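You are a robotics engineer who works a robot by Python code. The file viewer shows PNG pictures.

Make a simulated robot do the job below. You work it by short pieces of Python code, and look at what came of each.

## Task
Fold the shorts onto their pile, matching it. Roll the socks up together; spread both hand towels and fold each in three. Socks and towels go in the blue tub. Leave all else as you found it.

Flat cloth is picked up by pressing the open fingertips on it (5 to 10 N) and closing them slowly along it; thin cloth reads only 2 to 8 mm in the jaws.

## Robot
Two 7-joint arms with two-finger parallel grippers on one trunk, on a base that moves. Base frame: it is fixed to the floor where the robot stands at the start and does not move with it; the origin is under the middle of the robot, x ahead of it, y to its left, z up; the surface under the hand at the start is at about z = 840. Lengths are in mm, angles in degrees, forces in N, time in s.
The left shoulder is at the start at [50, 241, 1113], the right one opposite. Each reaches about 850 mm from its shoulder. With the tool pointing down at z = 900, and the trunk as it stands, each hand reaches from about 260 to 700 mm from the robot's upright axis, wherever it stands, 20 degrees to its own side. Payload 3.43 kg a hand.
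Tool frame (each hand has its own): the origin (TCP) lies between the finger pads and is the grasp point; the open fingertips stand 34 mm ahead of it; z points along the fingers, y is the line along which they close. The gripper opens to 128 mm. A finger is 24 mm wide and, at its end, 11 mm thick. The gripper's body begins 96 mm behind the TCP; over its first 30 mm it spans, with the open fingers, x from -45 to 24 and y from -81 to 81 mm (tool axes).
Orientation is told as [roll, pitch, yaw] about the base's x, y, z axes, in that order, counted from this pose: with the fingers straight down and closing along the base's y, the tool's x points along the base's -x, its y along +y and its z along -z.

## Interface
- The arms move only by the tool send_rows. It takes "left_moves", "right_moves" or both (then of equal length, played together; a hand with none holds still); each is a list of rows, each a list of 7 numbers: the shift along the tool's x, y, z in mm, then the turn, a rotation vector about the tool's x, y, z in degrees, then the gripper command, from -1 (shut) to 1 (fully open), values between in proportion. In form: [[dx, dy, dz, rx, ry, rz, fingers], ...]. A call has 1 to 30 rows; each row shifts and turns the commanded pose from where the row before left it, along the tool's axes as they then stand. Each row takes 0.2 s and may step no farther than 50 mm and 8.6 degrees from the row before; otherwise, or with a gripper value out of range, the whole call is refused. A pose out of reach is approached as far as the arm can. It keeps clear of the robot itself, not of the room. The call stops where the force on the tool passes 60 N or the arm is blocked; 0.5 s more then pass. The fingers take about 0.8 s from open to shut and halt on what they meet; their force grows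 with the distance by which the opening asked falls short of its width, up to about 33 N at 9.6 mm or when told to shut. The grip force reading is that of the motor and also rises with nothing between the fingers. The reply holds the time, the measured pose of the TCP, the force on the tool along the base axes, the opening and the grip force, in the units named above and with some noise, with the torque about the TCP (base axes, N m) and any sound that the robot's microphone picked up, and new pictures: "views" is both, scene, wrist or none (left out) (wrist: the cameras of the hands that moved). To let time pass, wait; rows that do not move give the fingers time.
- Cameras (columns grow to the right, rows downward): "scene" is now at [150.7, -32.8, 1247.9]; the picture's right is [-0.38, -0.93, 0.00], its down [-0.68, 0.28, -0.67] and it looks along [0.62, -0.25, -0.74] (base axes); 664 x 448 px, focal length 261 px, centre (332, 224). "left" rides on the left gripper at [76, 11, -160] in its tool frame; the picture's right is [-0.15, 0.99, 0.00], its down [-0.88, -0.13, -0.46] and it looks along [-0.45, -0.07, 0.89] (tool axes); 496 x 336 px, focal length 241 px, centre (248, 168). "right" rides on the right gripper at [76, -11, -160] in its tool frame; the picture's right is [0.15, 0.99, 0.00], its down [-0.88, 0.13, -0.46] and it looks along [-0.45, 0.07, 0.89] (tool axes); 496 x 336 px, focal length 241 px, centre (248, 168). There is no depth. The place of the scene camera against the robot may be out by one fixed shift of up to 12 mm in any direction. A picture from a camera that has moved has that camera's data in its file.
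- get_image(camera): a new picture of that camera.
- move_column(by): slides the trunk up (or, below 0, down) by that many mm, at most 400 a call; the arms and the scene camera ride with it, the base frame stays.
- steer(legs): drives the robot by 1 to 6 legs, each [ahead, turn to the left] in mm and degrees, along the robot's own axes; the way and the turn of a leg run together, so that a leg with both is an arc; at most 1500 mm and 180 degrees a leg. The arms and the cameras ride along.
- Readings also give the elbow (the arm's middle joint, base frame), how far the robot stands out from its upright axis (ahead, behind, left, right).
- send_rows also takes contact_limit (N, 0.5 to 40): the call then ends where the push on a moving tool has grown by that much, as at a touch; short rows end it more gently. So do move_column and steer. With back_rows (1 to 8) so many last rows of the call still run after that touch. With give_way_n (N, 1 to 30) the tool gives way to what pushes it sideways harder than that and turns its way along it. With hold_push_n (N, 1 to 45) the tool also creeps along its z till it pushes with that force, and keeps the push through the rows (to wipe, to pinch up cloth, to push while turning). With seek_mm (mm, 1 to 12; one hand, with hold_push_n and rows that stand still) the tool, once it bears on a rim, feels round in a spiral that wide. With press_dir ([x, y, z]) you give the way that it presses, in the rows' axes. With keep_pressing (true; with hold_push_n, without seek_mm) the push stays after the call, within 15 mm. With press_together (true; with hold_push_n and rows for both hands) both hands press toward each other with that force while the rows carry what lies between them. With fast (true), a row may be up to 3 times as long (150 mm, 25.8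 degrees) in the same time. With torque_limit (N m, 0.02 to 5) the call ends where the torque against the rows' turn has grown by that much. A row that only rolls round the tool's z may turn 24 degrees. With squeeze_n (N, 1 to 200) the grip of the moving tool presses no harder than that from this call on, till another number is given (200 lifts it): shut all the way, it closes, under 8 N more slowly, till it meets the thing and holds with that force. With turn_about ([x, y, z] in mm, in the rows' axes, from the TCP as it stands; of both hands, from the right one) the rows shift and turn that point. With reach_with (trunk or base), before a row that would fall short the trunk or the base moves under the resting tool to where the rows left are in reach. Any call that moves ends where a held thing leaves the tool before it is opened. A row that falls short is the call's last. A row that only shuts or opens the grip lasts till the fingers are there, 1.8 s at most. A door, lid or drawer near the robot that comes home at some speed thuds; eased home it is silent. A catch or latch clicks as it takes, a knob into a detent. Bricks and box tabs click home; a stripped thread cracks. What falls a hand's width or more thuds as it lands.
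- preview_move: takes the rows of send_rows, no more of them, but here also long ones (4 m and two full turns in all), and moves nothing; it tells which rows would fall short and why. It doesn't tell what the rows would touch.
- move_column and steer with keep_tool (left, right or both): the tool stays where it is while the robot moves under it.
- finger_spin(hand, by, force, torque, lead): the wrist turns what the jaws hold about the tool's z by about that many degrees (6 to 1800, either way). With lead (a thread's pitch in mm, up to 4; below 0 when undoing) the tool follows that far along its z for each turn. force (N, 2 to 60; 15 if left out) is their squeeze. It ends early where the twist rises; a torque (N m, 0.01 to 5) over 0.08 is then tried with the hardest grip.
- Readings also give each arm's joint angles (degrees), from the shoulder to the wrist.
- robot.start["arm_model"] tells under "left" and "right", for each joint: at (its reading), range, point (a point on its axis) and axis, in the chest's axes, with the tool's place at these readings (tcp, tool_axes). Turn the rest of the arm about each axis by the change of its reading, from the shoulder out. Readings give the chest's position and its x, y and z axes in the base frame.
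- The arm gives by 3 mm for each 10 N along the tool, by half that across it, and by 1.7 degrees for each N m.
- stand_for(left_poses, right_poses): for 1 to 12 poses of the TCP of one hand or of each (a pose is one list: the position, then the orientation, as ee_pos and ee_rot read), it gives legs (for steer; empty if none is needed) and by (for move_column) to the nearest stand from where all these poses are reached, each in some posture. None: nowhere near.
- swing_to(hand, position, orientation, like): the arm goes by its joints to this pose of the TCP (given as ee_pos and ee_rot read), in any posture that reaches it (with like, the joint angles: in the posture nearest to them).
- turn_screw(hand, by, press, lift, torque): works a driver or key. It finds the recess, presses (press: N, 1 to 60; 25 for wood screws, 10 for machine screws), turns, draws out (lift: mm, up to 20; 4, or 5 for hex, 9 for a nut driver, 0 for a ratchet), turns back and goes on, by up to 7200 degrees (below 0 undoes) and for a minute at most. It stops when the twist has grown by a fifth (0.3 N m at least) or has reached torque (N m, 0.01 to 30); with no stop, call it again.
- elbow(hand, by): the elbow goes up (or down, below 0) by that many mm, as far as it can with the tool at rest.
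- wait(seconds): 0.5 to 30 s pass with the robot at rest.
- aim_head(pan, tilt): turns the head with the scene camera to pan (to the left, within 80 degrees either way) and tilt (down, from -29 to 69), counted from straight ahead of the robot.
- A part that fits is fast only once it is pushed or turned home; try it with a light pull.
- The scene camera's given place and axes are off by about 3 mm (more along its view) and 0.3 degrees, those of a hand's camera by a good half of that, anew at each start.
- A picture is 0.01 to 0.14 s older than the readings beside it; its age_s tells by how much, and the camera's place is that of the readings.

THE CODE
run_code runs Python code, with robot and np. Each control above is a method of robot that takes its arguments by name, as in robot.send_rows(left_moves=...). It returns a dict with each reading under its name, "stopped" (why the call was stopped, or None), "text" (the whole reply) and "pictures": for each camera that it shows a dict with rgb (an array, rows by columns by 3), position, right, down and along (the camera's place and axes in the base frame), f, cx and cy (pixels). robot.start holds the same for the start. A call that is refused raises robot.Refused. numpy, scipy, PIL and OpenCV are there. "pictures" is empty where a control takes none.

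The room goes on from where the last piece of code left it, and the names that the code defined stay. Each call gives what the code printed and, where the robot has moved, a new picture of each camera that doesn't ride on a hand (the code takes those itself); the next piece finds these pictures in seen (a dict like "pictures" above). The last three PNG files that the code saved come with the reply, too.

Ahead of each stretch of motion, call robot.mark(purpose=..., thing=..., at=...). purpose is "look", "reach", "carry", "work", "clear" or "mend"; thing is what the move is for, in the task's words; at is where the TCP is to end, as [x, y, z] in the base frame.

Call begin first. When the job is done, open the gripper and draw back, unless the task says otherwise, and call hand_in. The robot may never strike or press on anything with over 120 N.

Request:
begin()

```text
The code runs in /workdir/runs/start0.
t: 0.0
left_ee_pos: [482.3, 231.5, 1000.9]
left_ee_rot: [0.1, 0.0, 0.0]
left_force: [0.0, 0.0, 0.0]
left_moment: [0.0, 0.0, 0.0]
left_grip_width: 127.9
left_grasp_force: 0.0
left_joint angles: [111.0, 44.0, -96.9, 92.8, -74.7, 97.0, -131.1]
left_elbow: [272.0, 442.0, 1195.0]
right_ee_pos: [404.9, -170.9, 1005.5]
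right_ee_rot: [-0.1, -0.1, 0.0]
right_force: [0.0, 0.0, 0.0]
right_moment: [0.0, 0.0, 0.0]
right_grip_width: 127.9
right_grasp_force: 0.0
right_joint angles: [111.5, 43.0, -91.9, 109.7, -70.9, 96.7, -112.4]
right_elbow: [274.0, -438.0, 1200.0]
trunk travel left (down, up): [-284.0, 117.0]
robot x, y, heading: [-0.1, -0.6, -0.2]
stands out: [530.0, 280.0, 510.0, 500.0]
chest position: [0.0, -0.0, 1112.8]
chest axes: [[1.0, 0.0, 0.0], [0.0, 1.0, 0.0], [0.0, 0.0, 1.0]]
head pan, tilt: [-22.1, 47.7]
at 0 s; pictures: scene
```

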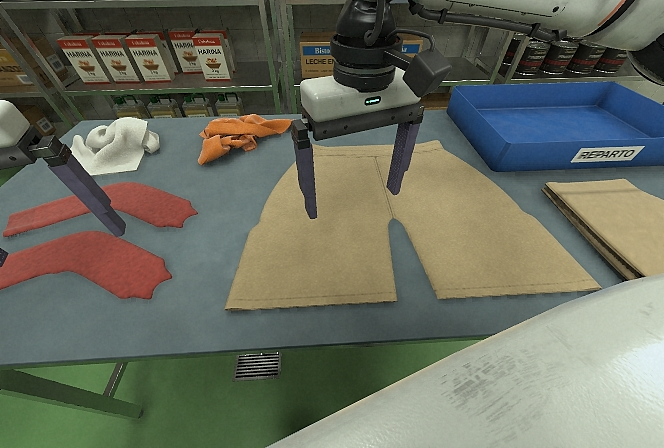

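```python
import numpy as np, json
from PIL import Image
print({k:(v if k not in('pictures','text') else '..') for k,v in robot.start.items()})
def save(p,name,s=2):
    im=Image.fromarray(p['rgb']); im=im.resize((im.width*s,im.height*s),Image.LANCZOS); im.save(name)
P0={}
for c in ['scene','left','right']:
    r=robot.get_image(camera=c)
    print(r.keys())
    p=r['pictures'][c]; P0[c]=p
    print({k:v for k,v in p.items() if k!='rgb'})
    save(p,c+'.png')
```

```text
{'stopped': None, 'text': '..', 't': 0.0, 'left_ee_pos': [482.3, 231.5, 1000.9], 'left_ee_rot': [0.1, 0.0, 0.0], 'left_force': [0.0, 0.0, 0.0], 'left_moment': [0.0, 0.0, 0.0], 'left_grip_width': 127.9, 'left_grasp_force': 0.0, 'left_joint angles': [111.0, 44.0, -96.9, 92.8, -74.7, 97.0, -131.1], 'left_elbow': [272.0, 442.0, 1195.0], 'right_ee_pos': [404.9, -170.9, 1005.5], 'right_ee_rot': [-0.1, -0.1, 0.0], 'right_force': [0.0, 0.0, 0.0], 'right_moment': [0.0, 0.0, 0.0], 'right_grip_width': 127.9, 'right_grasp_force': 0.0, 'right_joint angles': [111.5, 43.0, -91.9, 109.7, -70.9, 96.7, -112.4], 'right_elbow': [274.0, -438.0, 1200.0], 'trunk travel left (down, up)': [-284.0, 117.0], 'robot x, y, heading': [-0.1, -0.6, -0.2], 'stands out': [530.0, 280.0, 510.0, 500.0], 'chest position': [0.0, -0.0, 1112.8], 'chest axes': [[1.0, 0.0, 0.0], [0.0, 1.0, 0.0], [0.0, 0.0, 1.0]], 'head pan, tilt': [-22.1, 47.7], 'pictures': '..', 'arm_model': {'left': {'at': [110.95, 43.99, -96.91, 92.79, -74.69, 97.01, -131.14], 'range': [[-66.0, 170.0], [-23.0, 147.0], [-147.0, 147.0], [2.0, 144.0], [-164.0, 164.0], [-115.0, 115.0], [-172.0, 172.0]], 'point': [[50.0, 176.8, 0.0], [50.0, 241.2, 0.0], [112.5, 305.7, 23.9], [272.0, 442.2, 82.4], [348.9, 383.6, 99.4], [482.1, 231.2, 124.1], [482.2, 231.3, 69.1]], 'axis': [[0.0, -1.0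, 0.0], [-0.3576, 0.0, 0.9339], [-0.6719, -0.6945, -0.2573], [0.2769, 0.0866, -0.957], [-0.6534, 0.7472, -0.1214], [0.7527, 0.6584, 0.0014], [-0.0007, -0.0013, 1.0]], 'slides': [False, False, False, False, False, False, False], 'tcp': [482.3, 231.5, -111.9], 'tool_axes': [[-1.0, -0.0008, -0.0007], [-0.0008, 1.0, 0.0013], [0.0007, 0.0013, -1.0]]}, 'right': {'at': [111.54, 43.01, -91.93, 109.74, -70.91, 96.71, -112.38], 'range': [[-66.0, 170.0], [-23.0, 147.0], [-147.0, 147.0], [2.0, 144.0], [-164.0, 164.0], [-115.0, 115.0], [-172.0, 172.0]], 'point': [[50.0, -176.7, 0.0], [50.0, -241.1, 0.0], [113.3, -304.6, 25.0], [273.8, -438.0, 87.6], [327.3, -357.7, 105.2], [404.6, -170.4, 128.8], [404.7, -170.5, 73.8]], 'axis': [[0.0, -1.0, 0.0], [0.3671, 0.0, -0.9302], [0.6802, -0.6821, 0.2684], [-0.3456, 0.0246, 0.9381], [0.3788, 0.9183, 0.1155], [-0.9244, 0.3815, -0.0019], [0.0013, -0.002, -1.0]], 'slides': [False, False, False, False, False, False, False], 'tcp': [404.9, -170.9, -107.2], 'tool_axes': [[-1.0, 0.0009, -0.0013], [0.0009, 1.0, -0.002], [0.0013, -0.002, -1.0]]}}}
dict_keys(['stopped', 'text', 'taken', 'pictures'])
{'position': array([ 150.7,  -32.8, 1247.9]), 'right': array([-0.3767, -0.9263,  0.    ]), 'down': array([-0.6846,  0.2784, -0.6736]), 'along': array([ 0.624 , -0.2537, -0.7391]), 'f': 261.1, 'cx': 332.0, 'cy': 224.0, 'age_s': 0.037}
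dict_keys(['stopped', 'text', 'taken', 'pictures'])
{'position': array([ 405.2,  242.8, 1161.4]), 'right': array([1.447e-01, 9.894e-01, 6.000e-04]), 'down': array([ 0.8808, -0.1291,  0.4556]), 'along': array([ 0.4508, -0.0654, -0.8902]), 'f': 241.3, 'cx': 248.0, 'cy': 168.0, 'age_s': 0.045}
dict_keys(['stopped', 'text', 'taken', 'pictures'])
{'position': array([ 329.8, -181.8, 1164.1]), 'right': array([-0.1465,  0.9892, -0.0029]), 'down': array([0.8804, 0.1317, 0.4557]), 'along': array([ 0.4511,  0.0641, -0.8902]), 'f': 241.3, 'cx': 248.0, 'cy': 168.0, 'age_s': 0.05}
at 0 s; pictures: scene.png, left.png, right.png
```

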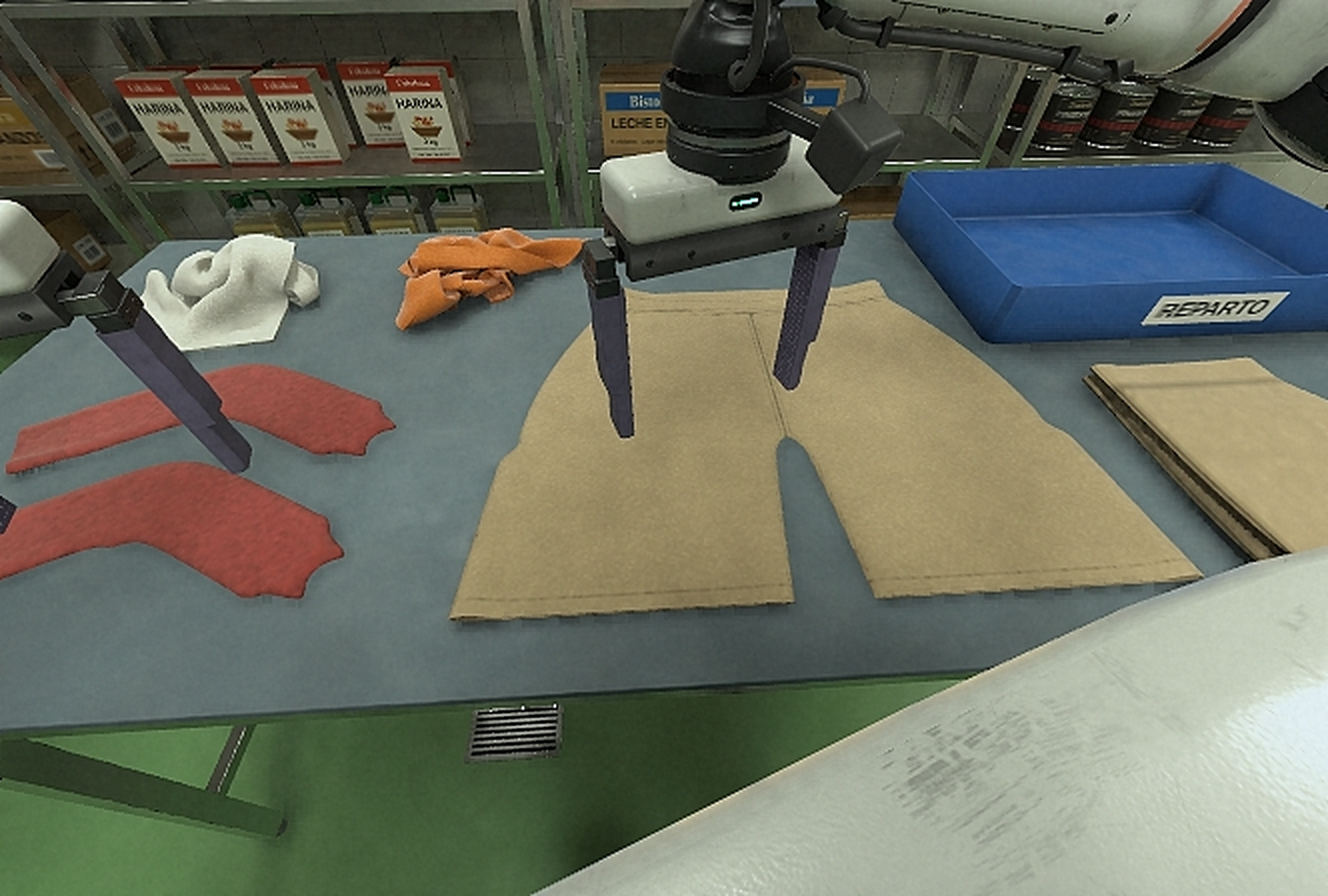

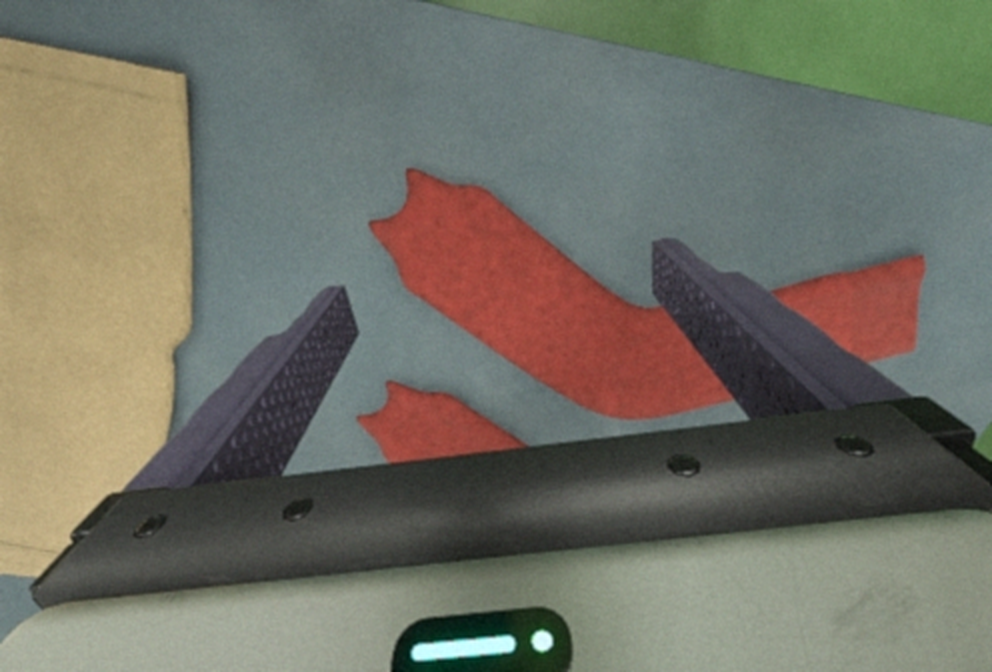

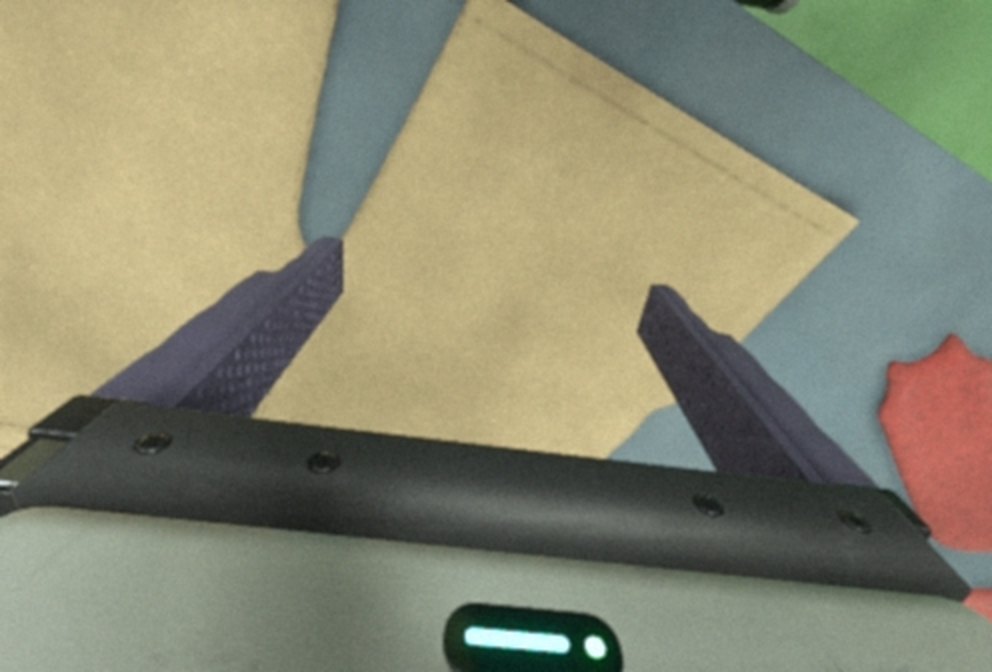

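```python
import cv2
from PIL import ImageDraw
def ray(p,u,v):
    d=np.array(p['along'])+np.array(p['right'])*(u-p['cx'])/p['f']+np.array(p['down'])*(v-p['cy'])/p['f']
    return d
def px2w(p,u,v,z=840):
    d=ray(p,u,v); o=np.array(p['position']); return o+d*(z-o[2])/d[2]
def w2px(p,X):
    X=np.asarray(X,float)-np.array(p['position'])
    zc=X@np.array(p['along'])
    return p['cx']+p['f']*(X@np.array(p['right']))/zc, p['cy']+p['f']*(X@np.array(p['down']))/zc, zc
def ortho(p,xr=(100,1100),yr=(-1100,800),z=840,s=0.8,name=None,grid=100):
    H=int((xr[1]-xr[0])*s);W=int((yr[1]-yr[0])*s)
    xs=xr[1]-(np.arange(H)+.5)/s; ys=yr[1]-(np.arange(W)+.5)/s
    X=np.stack([np.repeat(xs[:,None],W,1),np.repeat(ys[None,:],H,0),np.full((H,W),z)],-1)
    u,v,zc=w2px(p,X)
    u[zc<1]=-10
    im=cv2.remap(p['rgb'],(u-.5).astype(np.float32),(v-.5).astype(np.float32),cv2.INTER_CUBIC)
    im=Image.fromarray(im)
    if grid:
        d=ImageDraw.Draw(im,'RGBA')
        for x in range(int(np.ceil(xr[0]/grid))*grid,xr[1]+1,grid):
            d.line([(0,(xr[1]-x)*s),(W,(xr[1]-x)*s)],fill=(255,255,0,70)); d.text((2,(xr[1]-x)*s),str(x),fill=(255,255,0,255))
        for y in range(int(np.ceil(yr[0]/grid))*grid,yr[1]+1,grid):
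            d.line([((yr[1]-y)*s,0),((yr[1]-y)*s,H)],fill=(255,255,0,70)); d.text(((yr[1]-y)*s+2,2),str(y),fill=(255,255,0,255))
    if name: im.save(name)
    return im
ortho(P0['scene'],xr=(-100,1200),yr=(-1200,700),name='o.png')
```

```text
at 0 s; pictures: o.png
```

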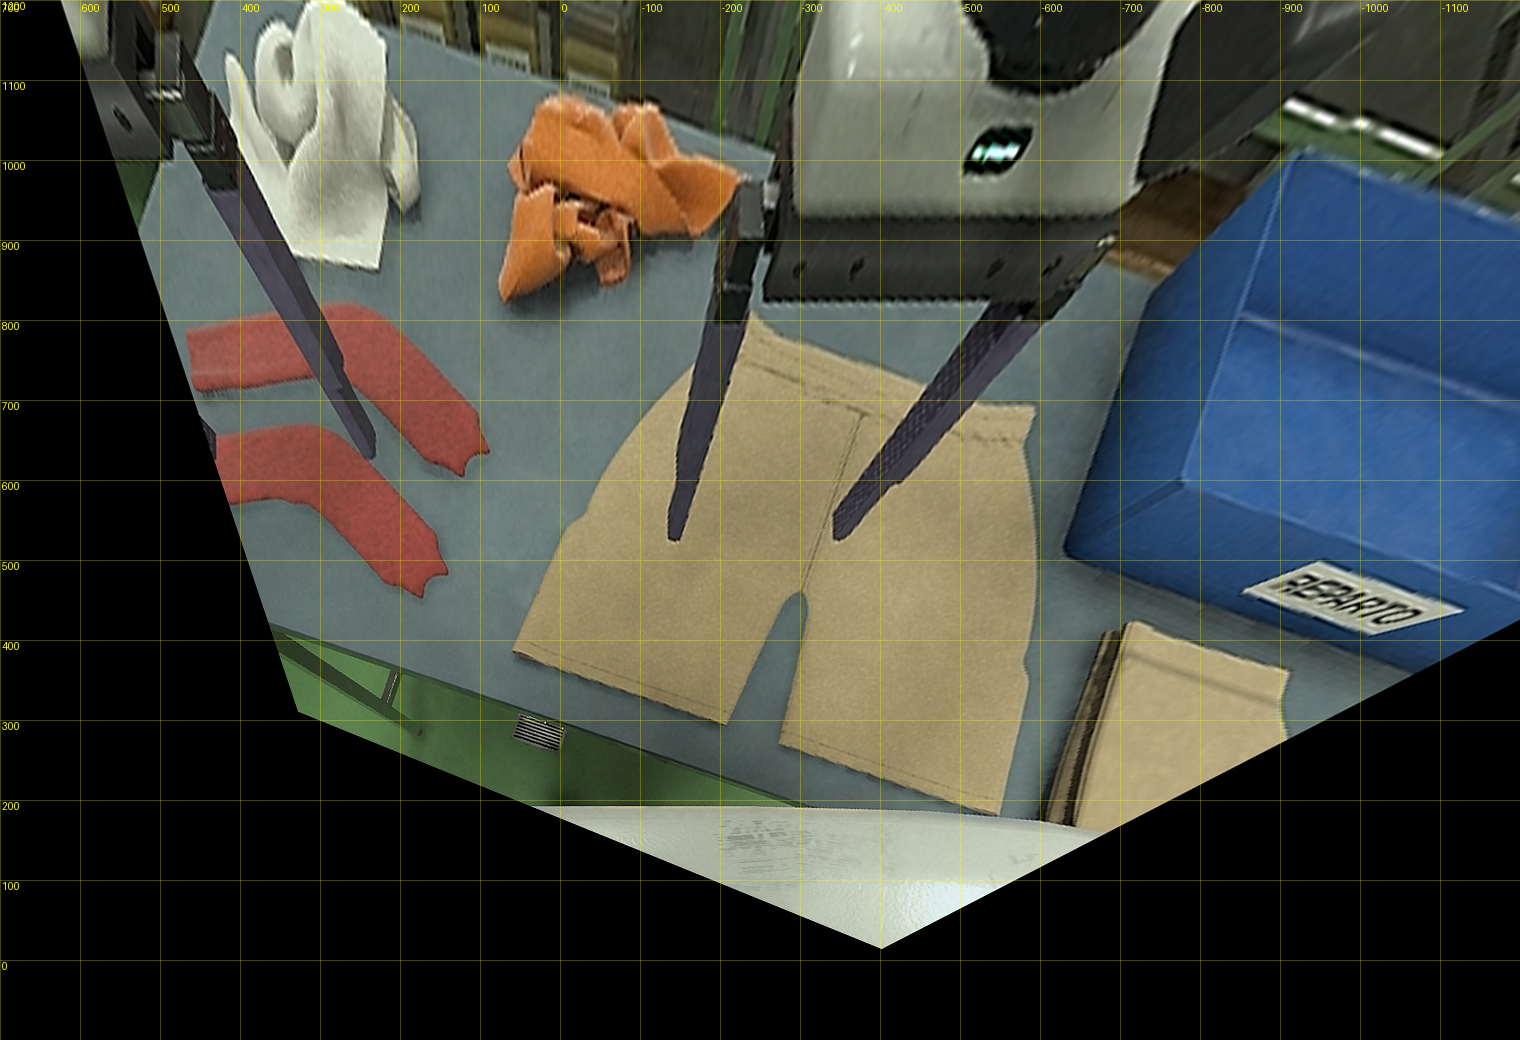

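```python
robot.mark(purpose="look",thing="pile of shorts",at=[404.9,-170.9,1005.5])
r=robot.aim_head(pan=-62,tilt=42)
P1=r['pictures']['scene']; print(r['text'])
save(P1,'a.png')
ortho(P1,xr=(-300,1000),yr=(-1500,200),name='o.png')
```

```text
t: 1.5
left_ee_pos: [482.3, 231.5, 1000.9]
left_ee_rot: [0.1, 0.0, 0.0]
left_force: [0.0, 0.0, -0.1]
left_moment: [0.01, 0.0, 0.0]
left_grip_width: 127.9
left_grasp_force: 0.1
left_joint angles: [111.0, 44.0, -96.9, 92.8, -74.7, 97.0, -131.1]
left_elbow: [272.0, 442.0, 1195.0]
right_ee_pos: [404.9, -170.9, 1005.5]
right_ee_rot: [-0.1, -0.1, 0.0]
right_force: [0.1, -0.2, 0.0]
right_moment: [0.04, 0.02, -0.01]
right_grip_width: 127.9
right_grasp_force: 0.2
right_joint angles: [111.5, 43.0, -91.9, 109.7, -70.9, 96.7, -112.4]
right_elbow: [274.0, -438.0, 1200.0]
trunk travel left (down, up): [-284.0, 117.0]
robot x, y, heading: [-0.1, -0.6, -0.2]
stands out: [530.0, 280.0, 510.0, 500.0]
chest position: [0.0, -0.0, 1112.8]
chest axes: [[1.0, 0.0, 0.0], [0.0, 1.0, 0.0], [0.0, 0.0, 1.0]]
head pan, tilt: [-61.9, 42.0]
at 1 s; pictures: scene, a.png, o.png
```

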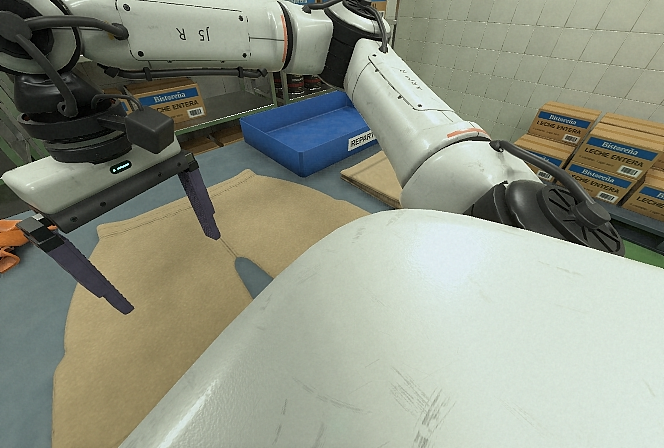

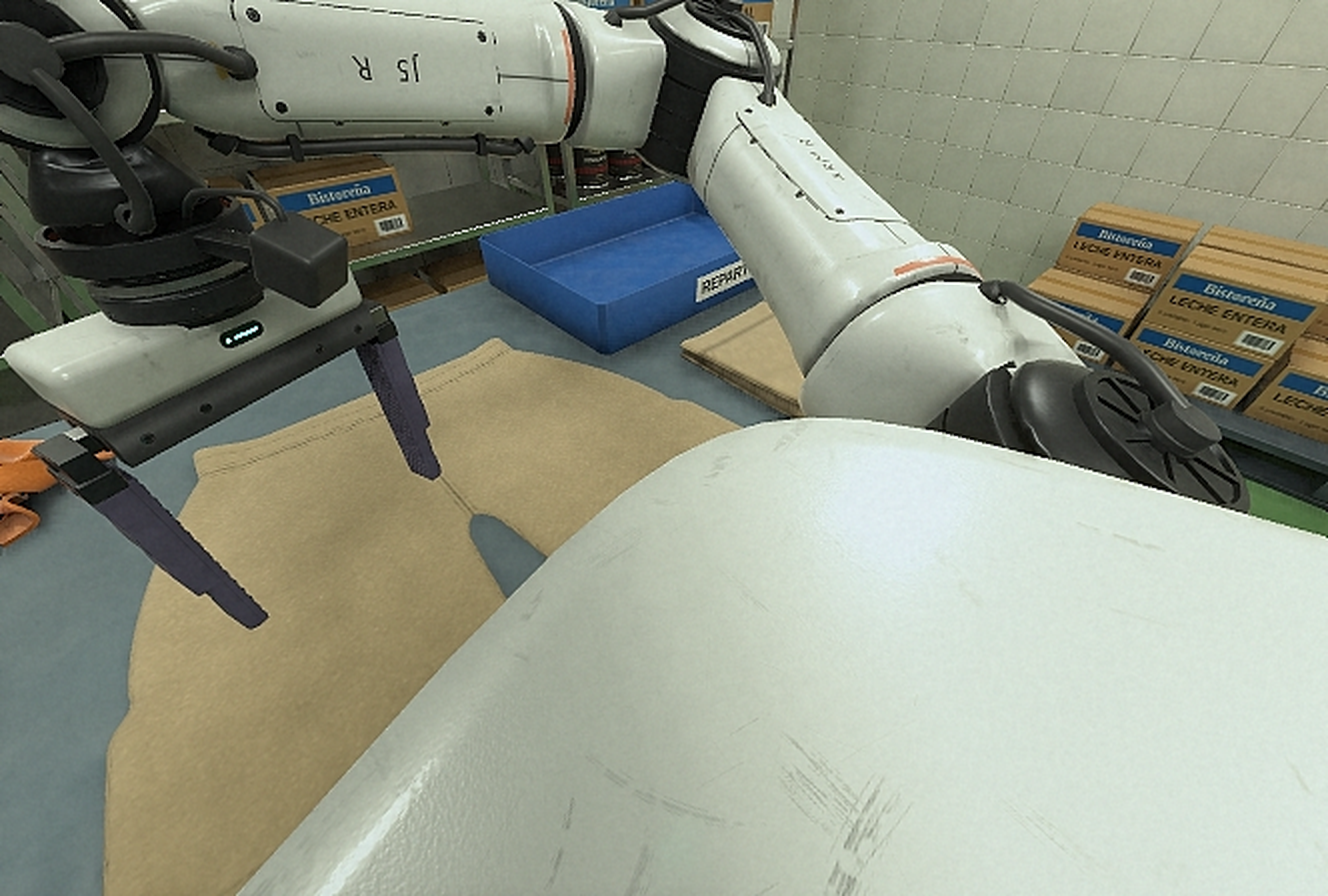

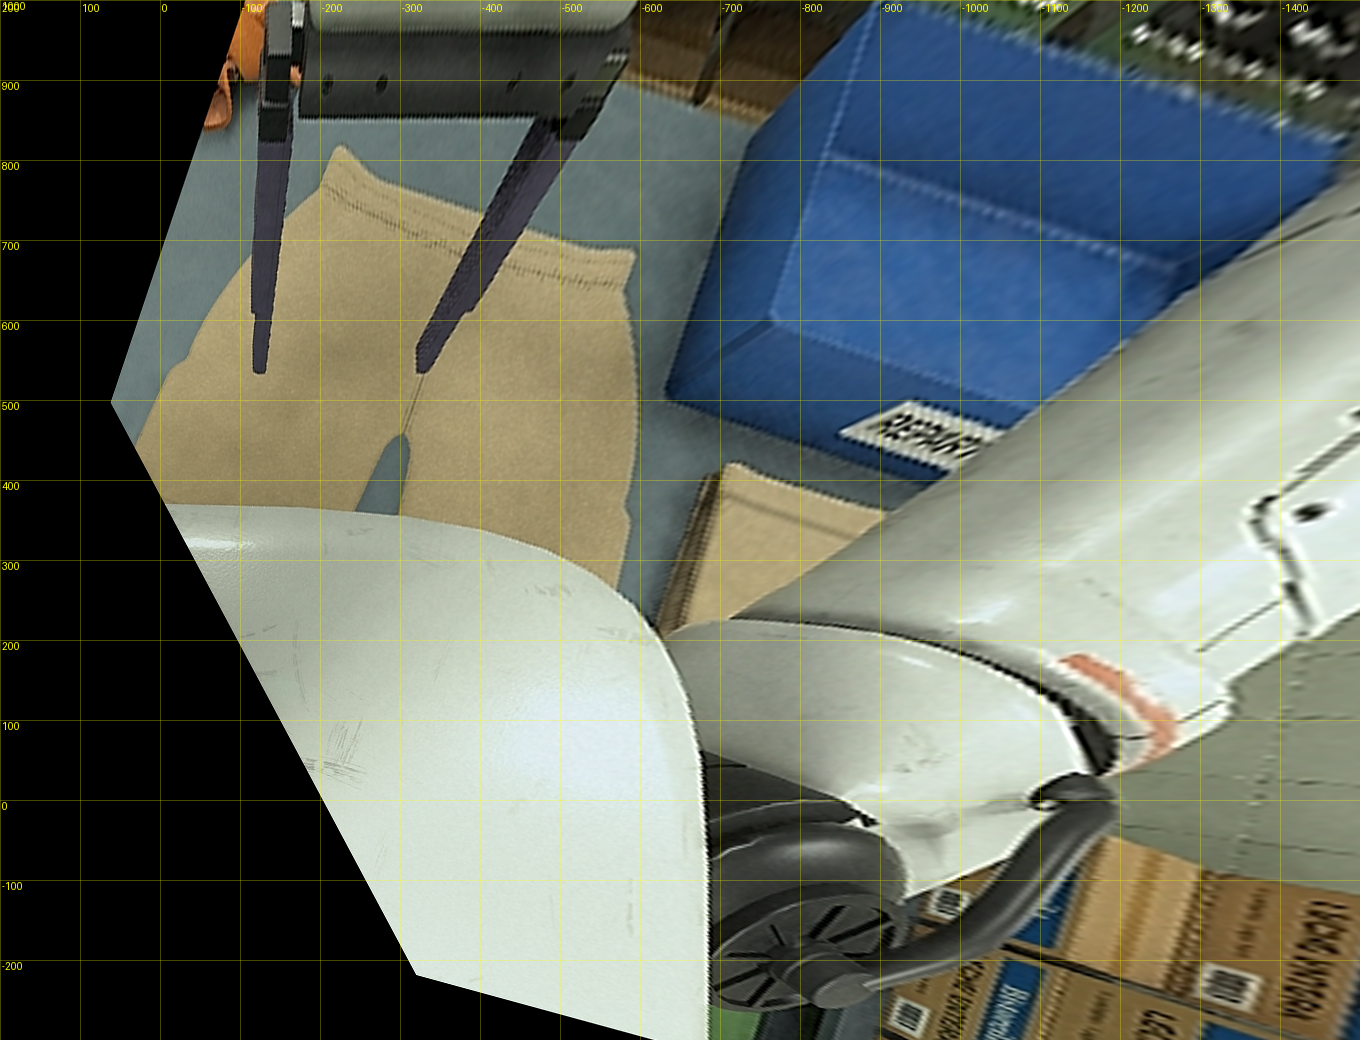

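```python
def crop(p,box,s,name):
    im=Image.fromarray(p['rgb']).crop(box); im=im.resize((im.width*s,im.height*s),Image.BICUBIC); im.save(name)
crop(P0['scene'],(520,160,664,300),7,'a.png')
p=P0['scene']
a=px2w(p,2,368);b=px2w(p,480,338.5); print(a,b,np.degrees(np.arctan2(*(a-b)[[0,1]])))
print(robot.start['text'])
import inspect
print([m for m in dir(robot) if not m.startswith('_')])
```

```text
[416.07368721 360.40055823 840.        ] [ 194.17425404 -291.72472333  840.        ] 18.7919590632751
t: 0.0
left_ee_pos: [482.3, 231.5, 1000.9]
left_ee_rot: [0.1, 0.0, 0.0]
left_force: [0.0, 0.0, 0.0]
left_moment: [0.0, 0.0, 0.0]
left_grip_width: 127.9
left_grasp_force: 0.0
left_joint angles: [111.0, 44.0, -96.9, 92.8, -74.7, 97.0, -131.1]
left_elbow: [272.0, 442.0, 1195.0]
right_ee_pos: [404.9, -170.9, 1005.5]
right_ee_rot: [-0.1, -0.1, 0.0]
right_force: [0.0, 0.0, 0.0]
right_moment: [0.0, 0.0, 0.0]
right_grip_width: 127.9
right_grasp_force: 0.0
right_joint angles: [111.5, 43.0, -91.9, 109.7, -70.9, 96.7, -112.4]
right_elbow: [274.0, -438.0, 1200.0]
trunk travel left (down, up): [-284.0, 117.0]
robot x, y, heading: [-0.1, -0.6, -0.2]
stands out: [530.0, 280.0, 510.0, 500.0]
chest position: [0.0, -0.0, 1112.8]
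chest axes: [[1.0, 0.0, 0.0], [0.0, 1.0, 0.0], [0.0, 0.0, 1.0]]
head pan, tilt: [-22.1, 47.7]
['Refused', 'start']
at 1 s; pictures: a.png
```

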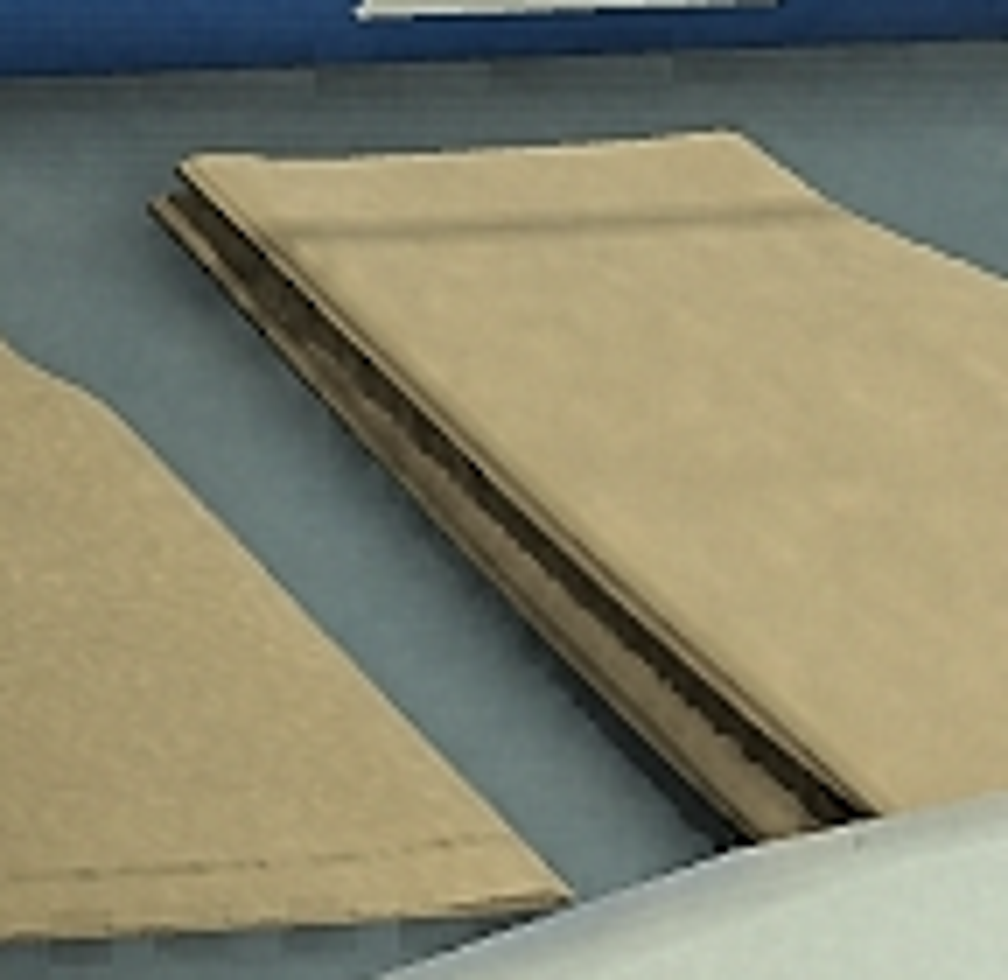

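```python
TH=np.radians(-18.8)
U=np.array([np.cos(TH),np.sin(TH),0]);V=np.array([-np.sin(TH),np.cos(TH),0]);Z=np.array([0,0,1.])
RT=np.stack([U,V,Z],1)   # table -> base
def t2b(p): return RT@np.asarray(p,float)
def b2t(p): return RT.T@np.asarray(p,float)
def pt(p,u,v,z=840): return b2t(px2w(p,u,v,z))
def tpx(p,X): return w2px(p,np.asarray(X,float)@RT.T)
def top(p,ur=(200,1150),vr=(-1050,850),z=840,s=0.8,name=None,grid=100):
    q=dict(p)
    for k in('position','right','down','along'): q[k]=b2t(p[k])
    return ortho(q,ur,vr,z,s,name,grid)
def brief(r):
    print('t',r['t'],'stopped',r['stopped'])
    for h in('left','right'):
        print(h,np.round(b2t(r[h+'_ee_pos']),1),r[h+'_ee_rot'],'F',r[h+'_force'],'w',r[h+'_grip_width'],'gf',r[h+'_grasp_force'],'q',r[h+'_joint angles'],'elb',np.round(b2t(r[h+'_elbow'])))
    x,y,hd=r['robot x, y, heading']; print('base',np.round(b2t([x,y,0])[:2]),round(hd+18.8,1),'chest z',r['chest position'][2])
    known=('t:','left_','right_','trunk travel','robot x','stands out','chest ','head pan')
    for l in r['text'].split('\n'):
        if l and not l.startswith(known): print('  >>',l)
robot.mark(purpose="reach",thing="shorts",at=[430,-320,1001])
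robot.aim_head(pan=0,tilt=50)
S=robot.steer(legs=[[0,-62]]); brief(S)
P2=S['pictures']['scene']; save(P2,'a.png'); top(P2,ur=(100,1150),vr=(-1150,400),s=1,name='o.png')
```

```text
t 6.3 stopped None
left [ 515.1 -144.  1000.8] [0.1, 0.0, -60.0] F [-0.5, -2.1, 0.2] w 127.9 gf 0.1 q [110.9, 44.0, -96.9, 92.8, -74.7, 97.0, -131.1] elb [ 496.  153. 1195.]
right [ 191.6 -395.6 1005.5] [-0.1, -0.1, -60.1] F [0.0, 0.2, -0.3] w 127.9 gf 0.0 q [111.5, 43.1, -91.9, 109.8, -70.9, 96.7, -112.4] elb [ -83. -510. 1200.]
base [ 0. -1.] -41.4 chest z 1112.8
at 6 s; pictures: scene, a.png, o.png
```

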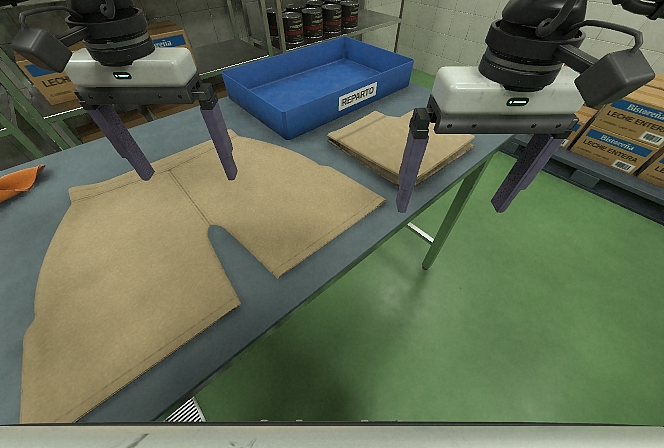

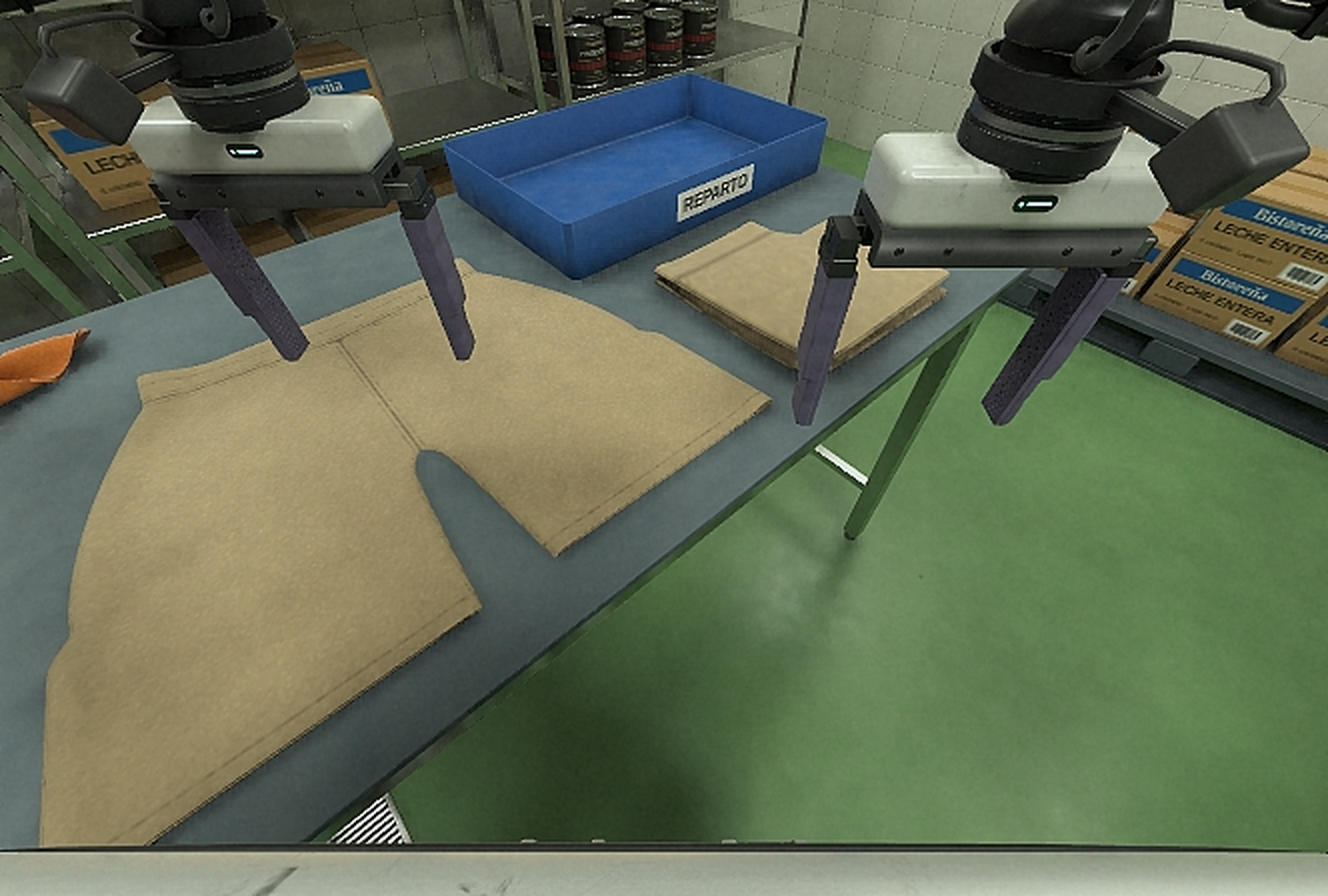

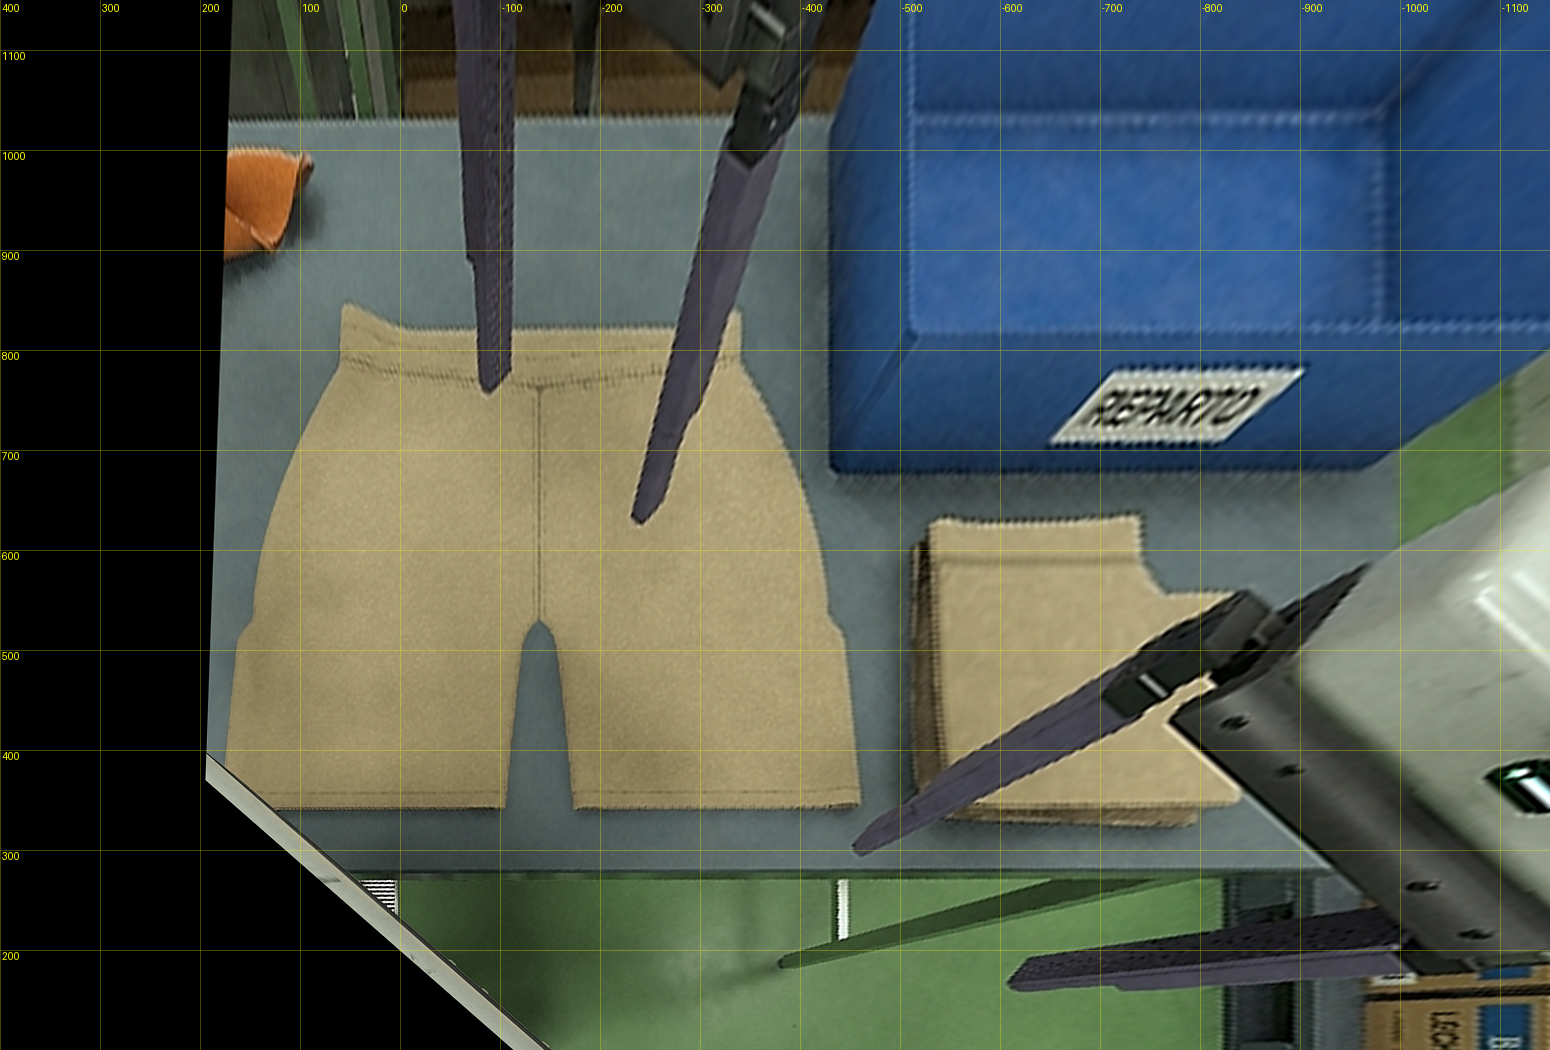

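```python
def grab(c,n=4):
    ps=[robot.get_image(camera=c)['pictures'][c] for _ in range(n)]
    p=dict(ps[-1]); p['rgb']=np.mean([q['rgb'] for q in ps],0).astype(np.uint8); return p
P2=grab('scene',6); R2=grab('right'); L2=grab('left')
crop(P2,(310,95,490,200),7,'a.png'); save(R2,'b.png'); save(L2,'c.png')
```

```text
at 6 s; pictures: a.png, b.png, c.png
```

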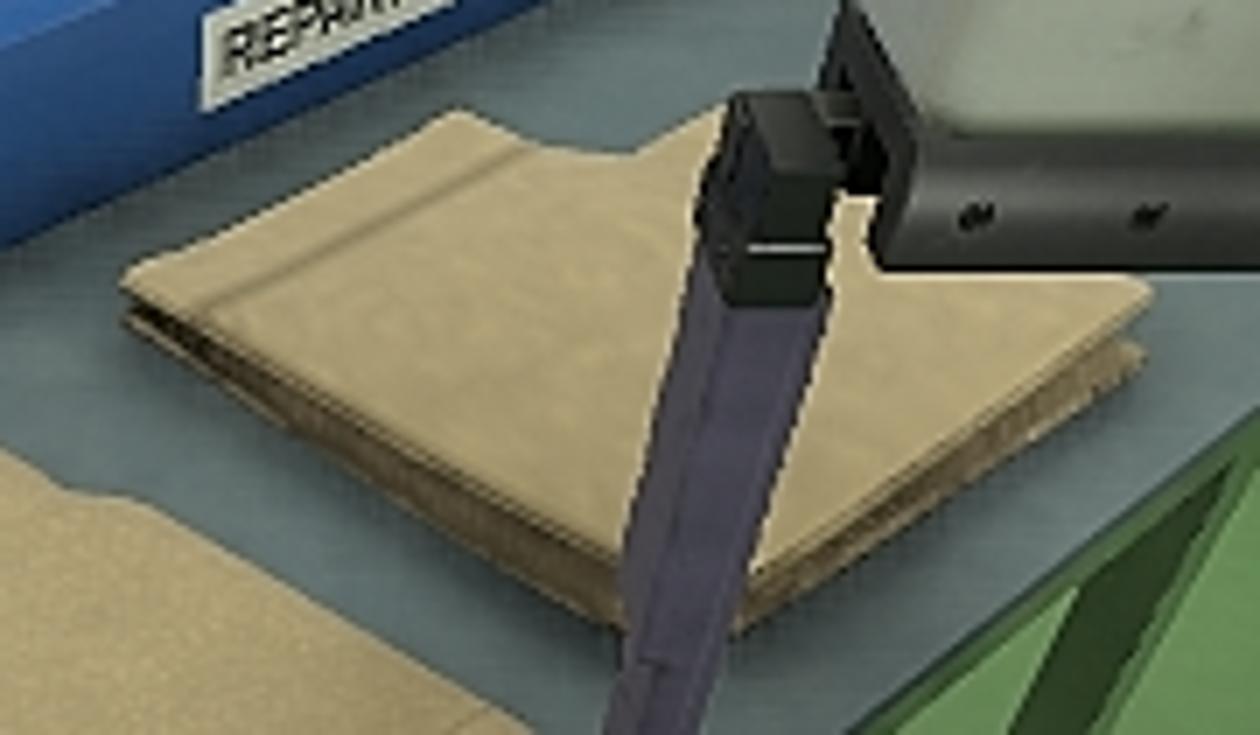

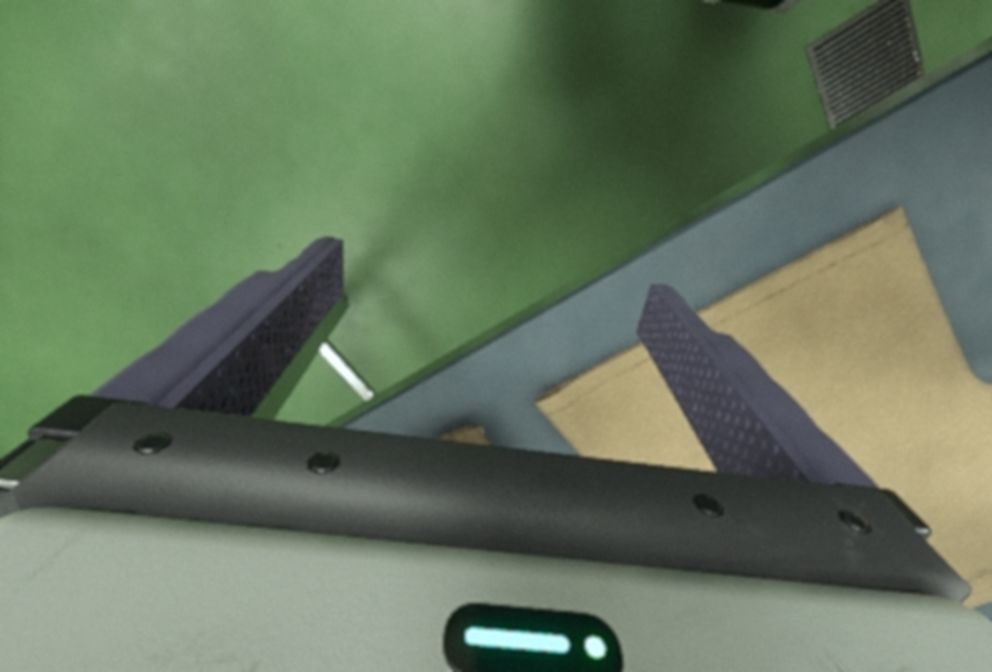

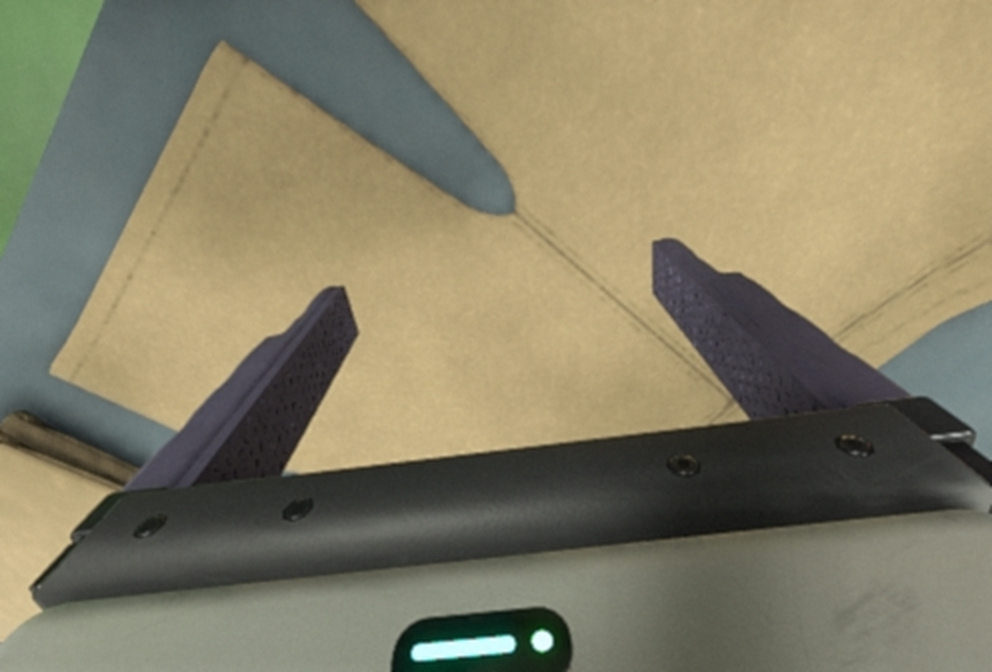

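```python
def tri(*obs):
    A=np.zeros((3,3));b=np.zeros(3);L=[]
    for p,u,v in obs:
        d=ray(p,u,v);d/=np.linalg.norm(d);o=np.array(p['position']);M=np.eye(3)-np.outer(d,d);A+=M;b+=M@o;L.append((M,o))
    X=np.linalg.solve(A,b); return np.round(b2t(X),1),[round(float(np.linalg.norm(M@(X-o))),1) for M,o in L]
print('hem inner R',tri((P2,555/2,555/2),(L2,223/2,41/2),(R2,902/2,206/2),(P0['scene'],875/2,598/2)))
print('hem outer R',tri((P2,772/2,402/2),(L2,50/2,371/2),(R2,535/2,402/2),(P0['scene'],1204/2,576/2)))
print('hem outer L',tri((P0['scene'],449/2,618/2),(P0['left'],186/2,74/2),(P0['right'],859/2,221/2)))
print('crotch',tri((P2,424/2,449/2),(L2,513/2,210/2),(P0['scene'],787/2,435/2)))
c=lambda x,y:(310+x/7,95+y/7)
for z in (840,855,860,865):
    print(z,[np.round(pt(P2,*c(x,y),z)[:2]) for x,y in[(122,278),(460,108),(635,153),(1155,290),(748,585)]])
print('bottom',[np.round(pt(P2,*c(x,y),842)[:2]) for x,y in[(122,320),(1147,357),(735,635)]])
c0=lambda x,y:(520+x/7,160+y/7)
print(tri((P2,*c(122,278)),(P0['scene'],*c0(180,160))),tri((P2,*c(460,108)),(P0['scene'],*c0(732,130))))
top(P2,ur=(280,700),vr=(-900,-400),z=863,s=2.2,name='a.png',grid=50)
top(P0['scene'],ur=(280,900),vr=(-520,260),z=843,s=1.6,name='b.png',grid=50)
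```

```text
hem inner R (array([ 334.9, -168.6,  847.6]), [5.7, 2.8, 7.0, 5.9])
hem outer R (array([ 334.6, -445.9,  851.9]), [1.4, 2.7, 6.2, 7.0])
hem outer L (array([334.4, 180.4, 848.2]), [8.7, 6.2, 3.6])
crotch (array([ 518. , -134.6,  853.9]), [6.6, 4.0, 4.3])
840 [array([ 628., -533.]), array([ 634., -740.]), array([ 556., -768.]), array([ 348., -839.]), array([ 344., -569.])]
855 [array([ 609., -517.]), array([ 615., -717.]), array([ 539., -743.]), array([ 339., -812.]), array([ 336., -551.])]
860 [array([ 603., -512.]), array([ 608., -709.]), array([ 534., -735.]), array([ 336., -803.]), array([ 333., -546.])]
865 [array([ 596., -506.]), array([ 602., -701.]), array([ 528., -727.]), array([ 334., -794.]), array([ 330., -540.])]
bottom [array([ 603., -511.]), array([ 325., -790.]), array([ 331., -543.])]
(array([ 618.1, -524.3,  849.3]), [1.2, 1.2]) (array([ 621. , -723.8,  851.3]), [0.9, 0.9])
at 6 s; pictures: a.png, b.png
```

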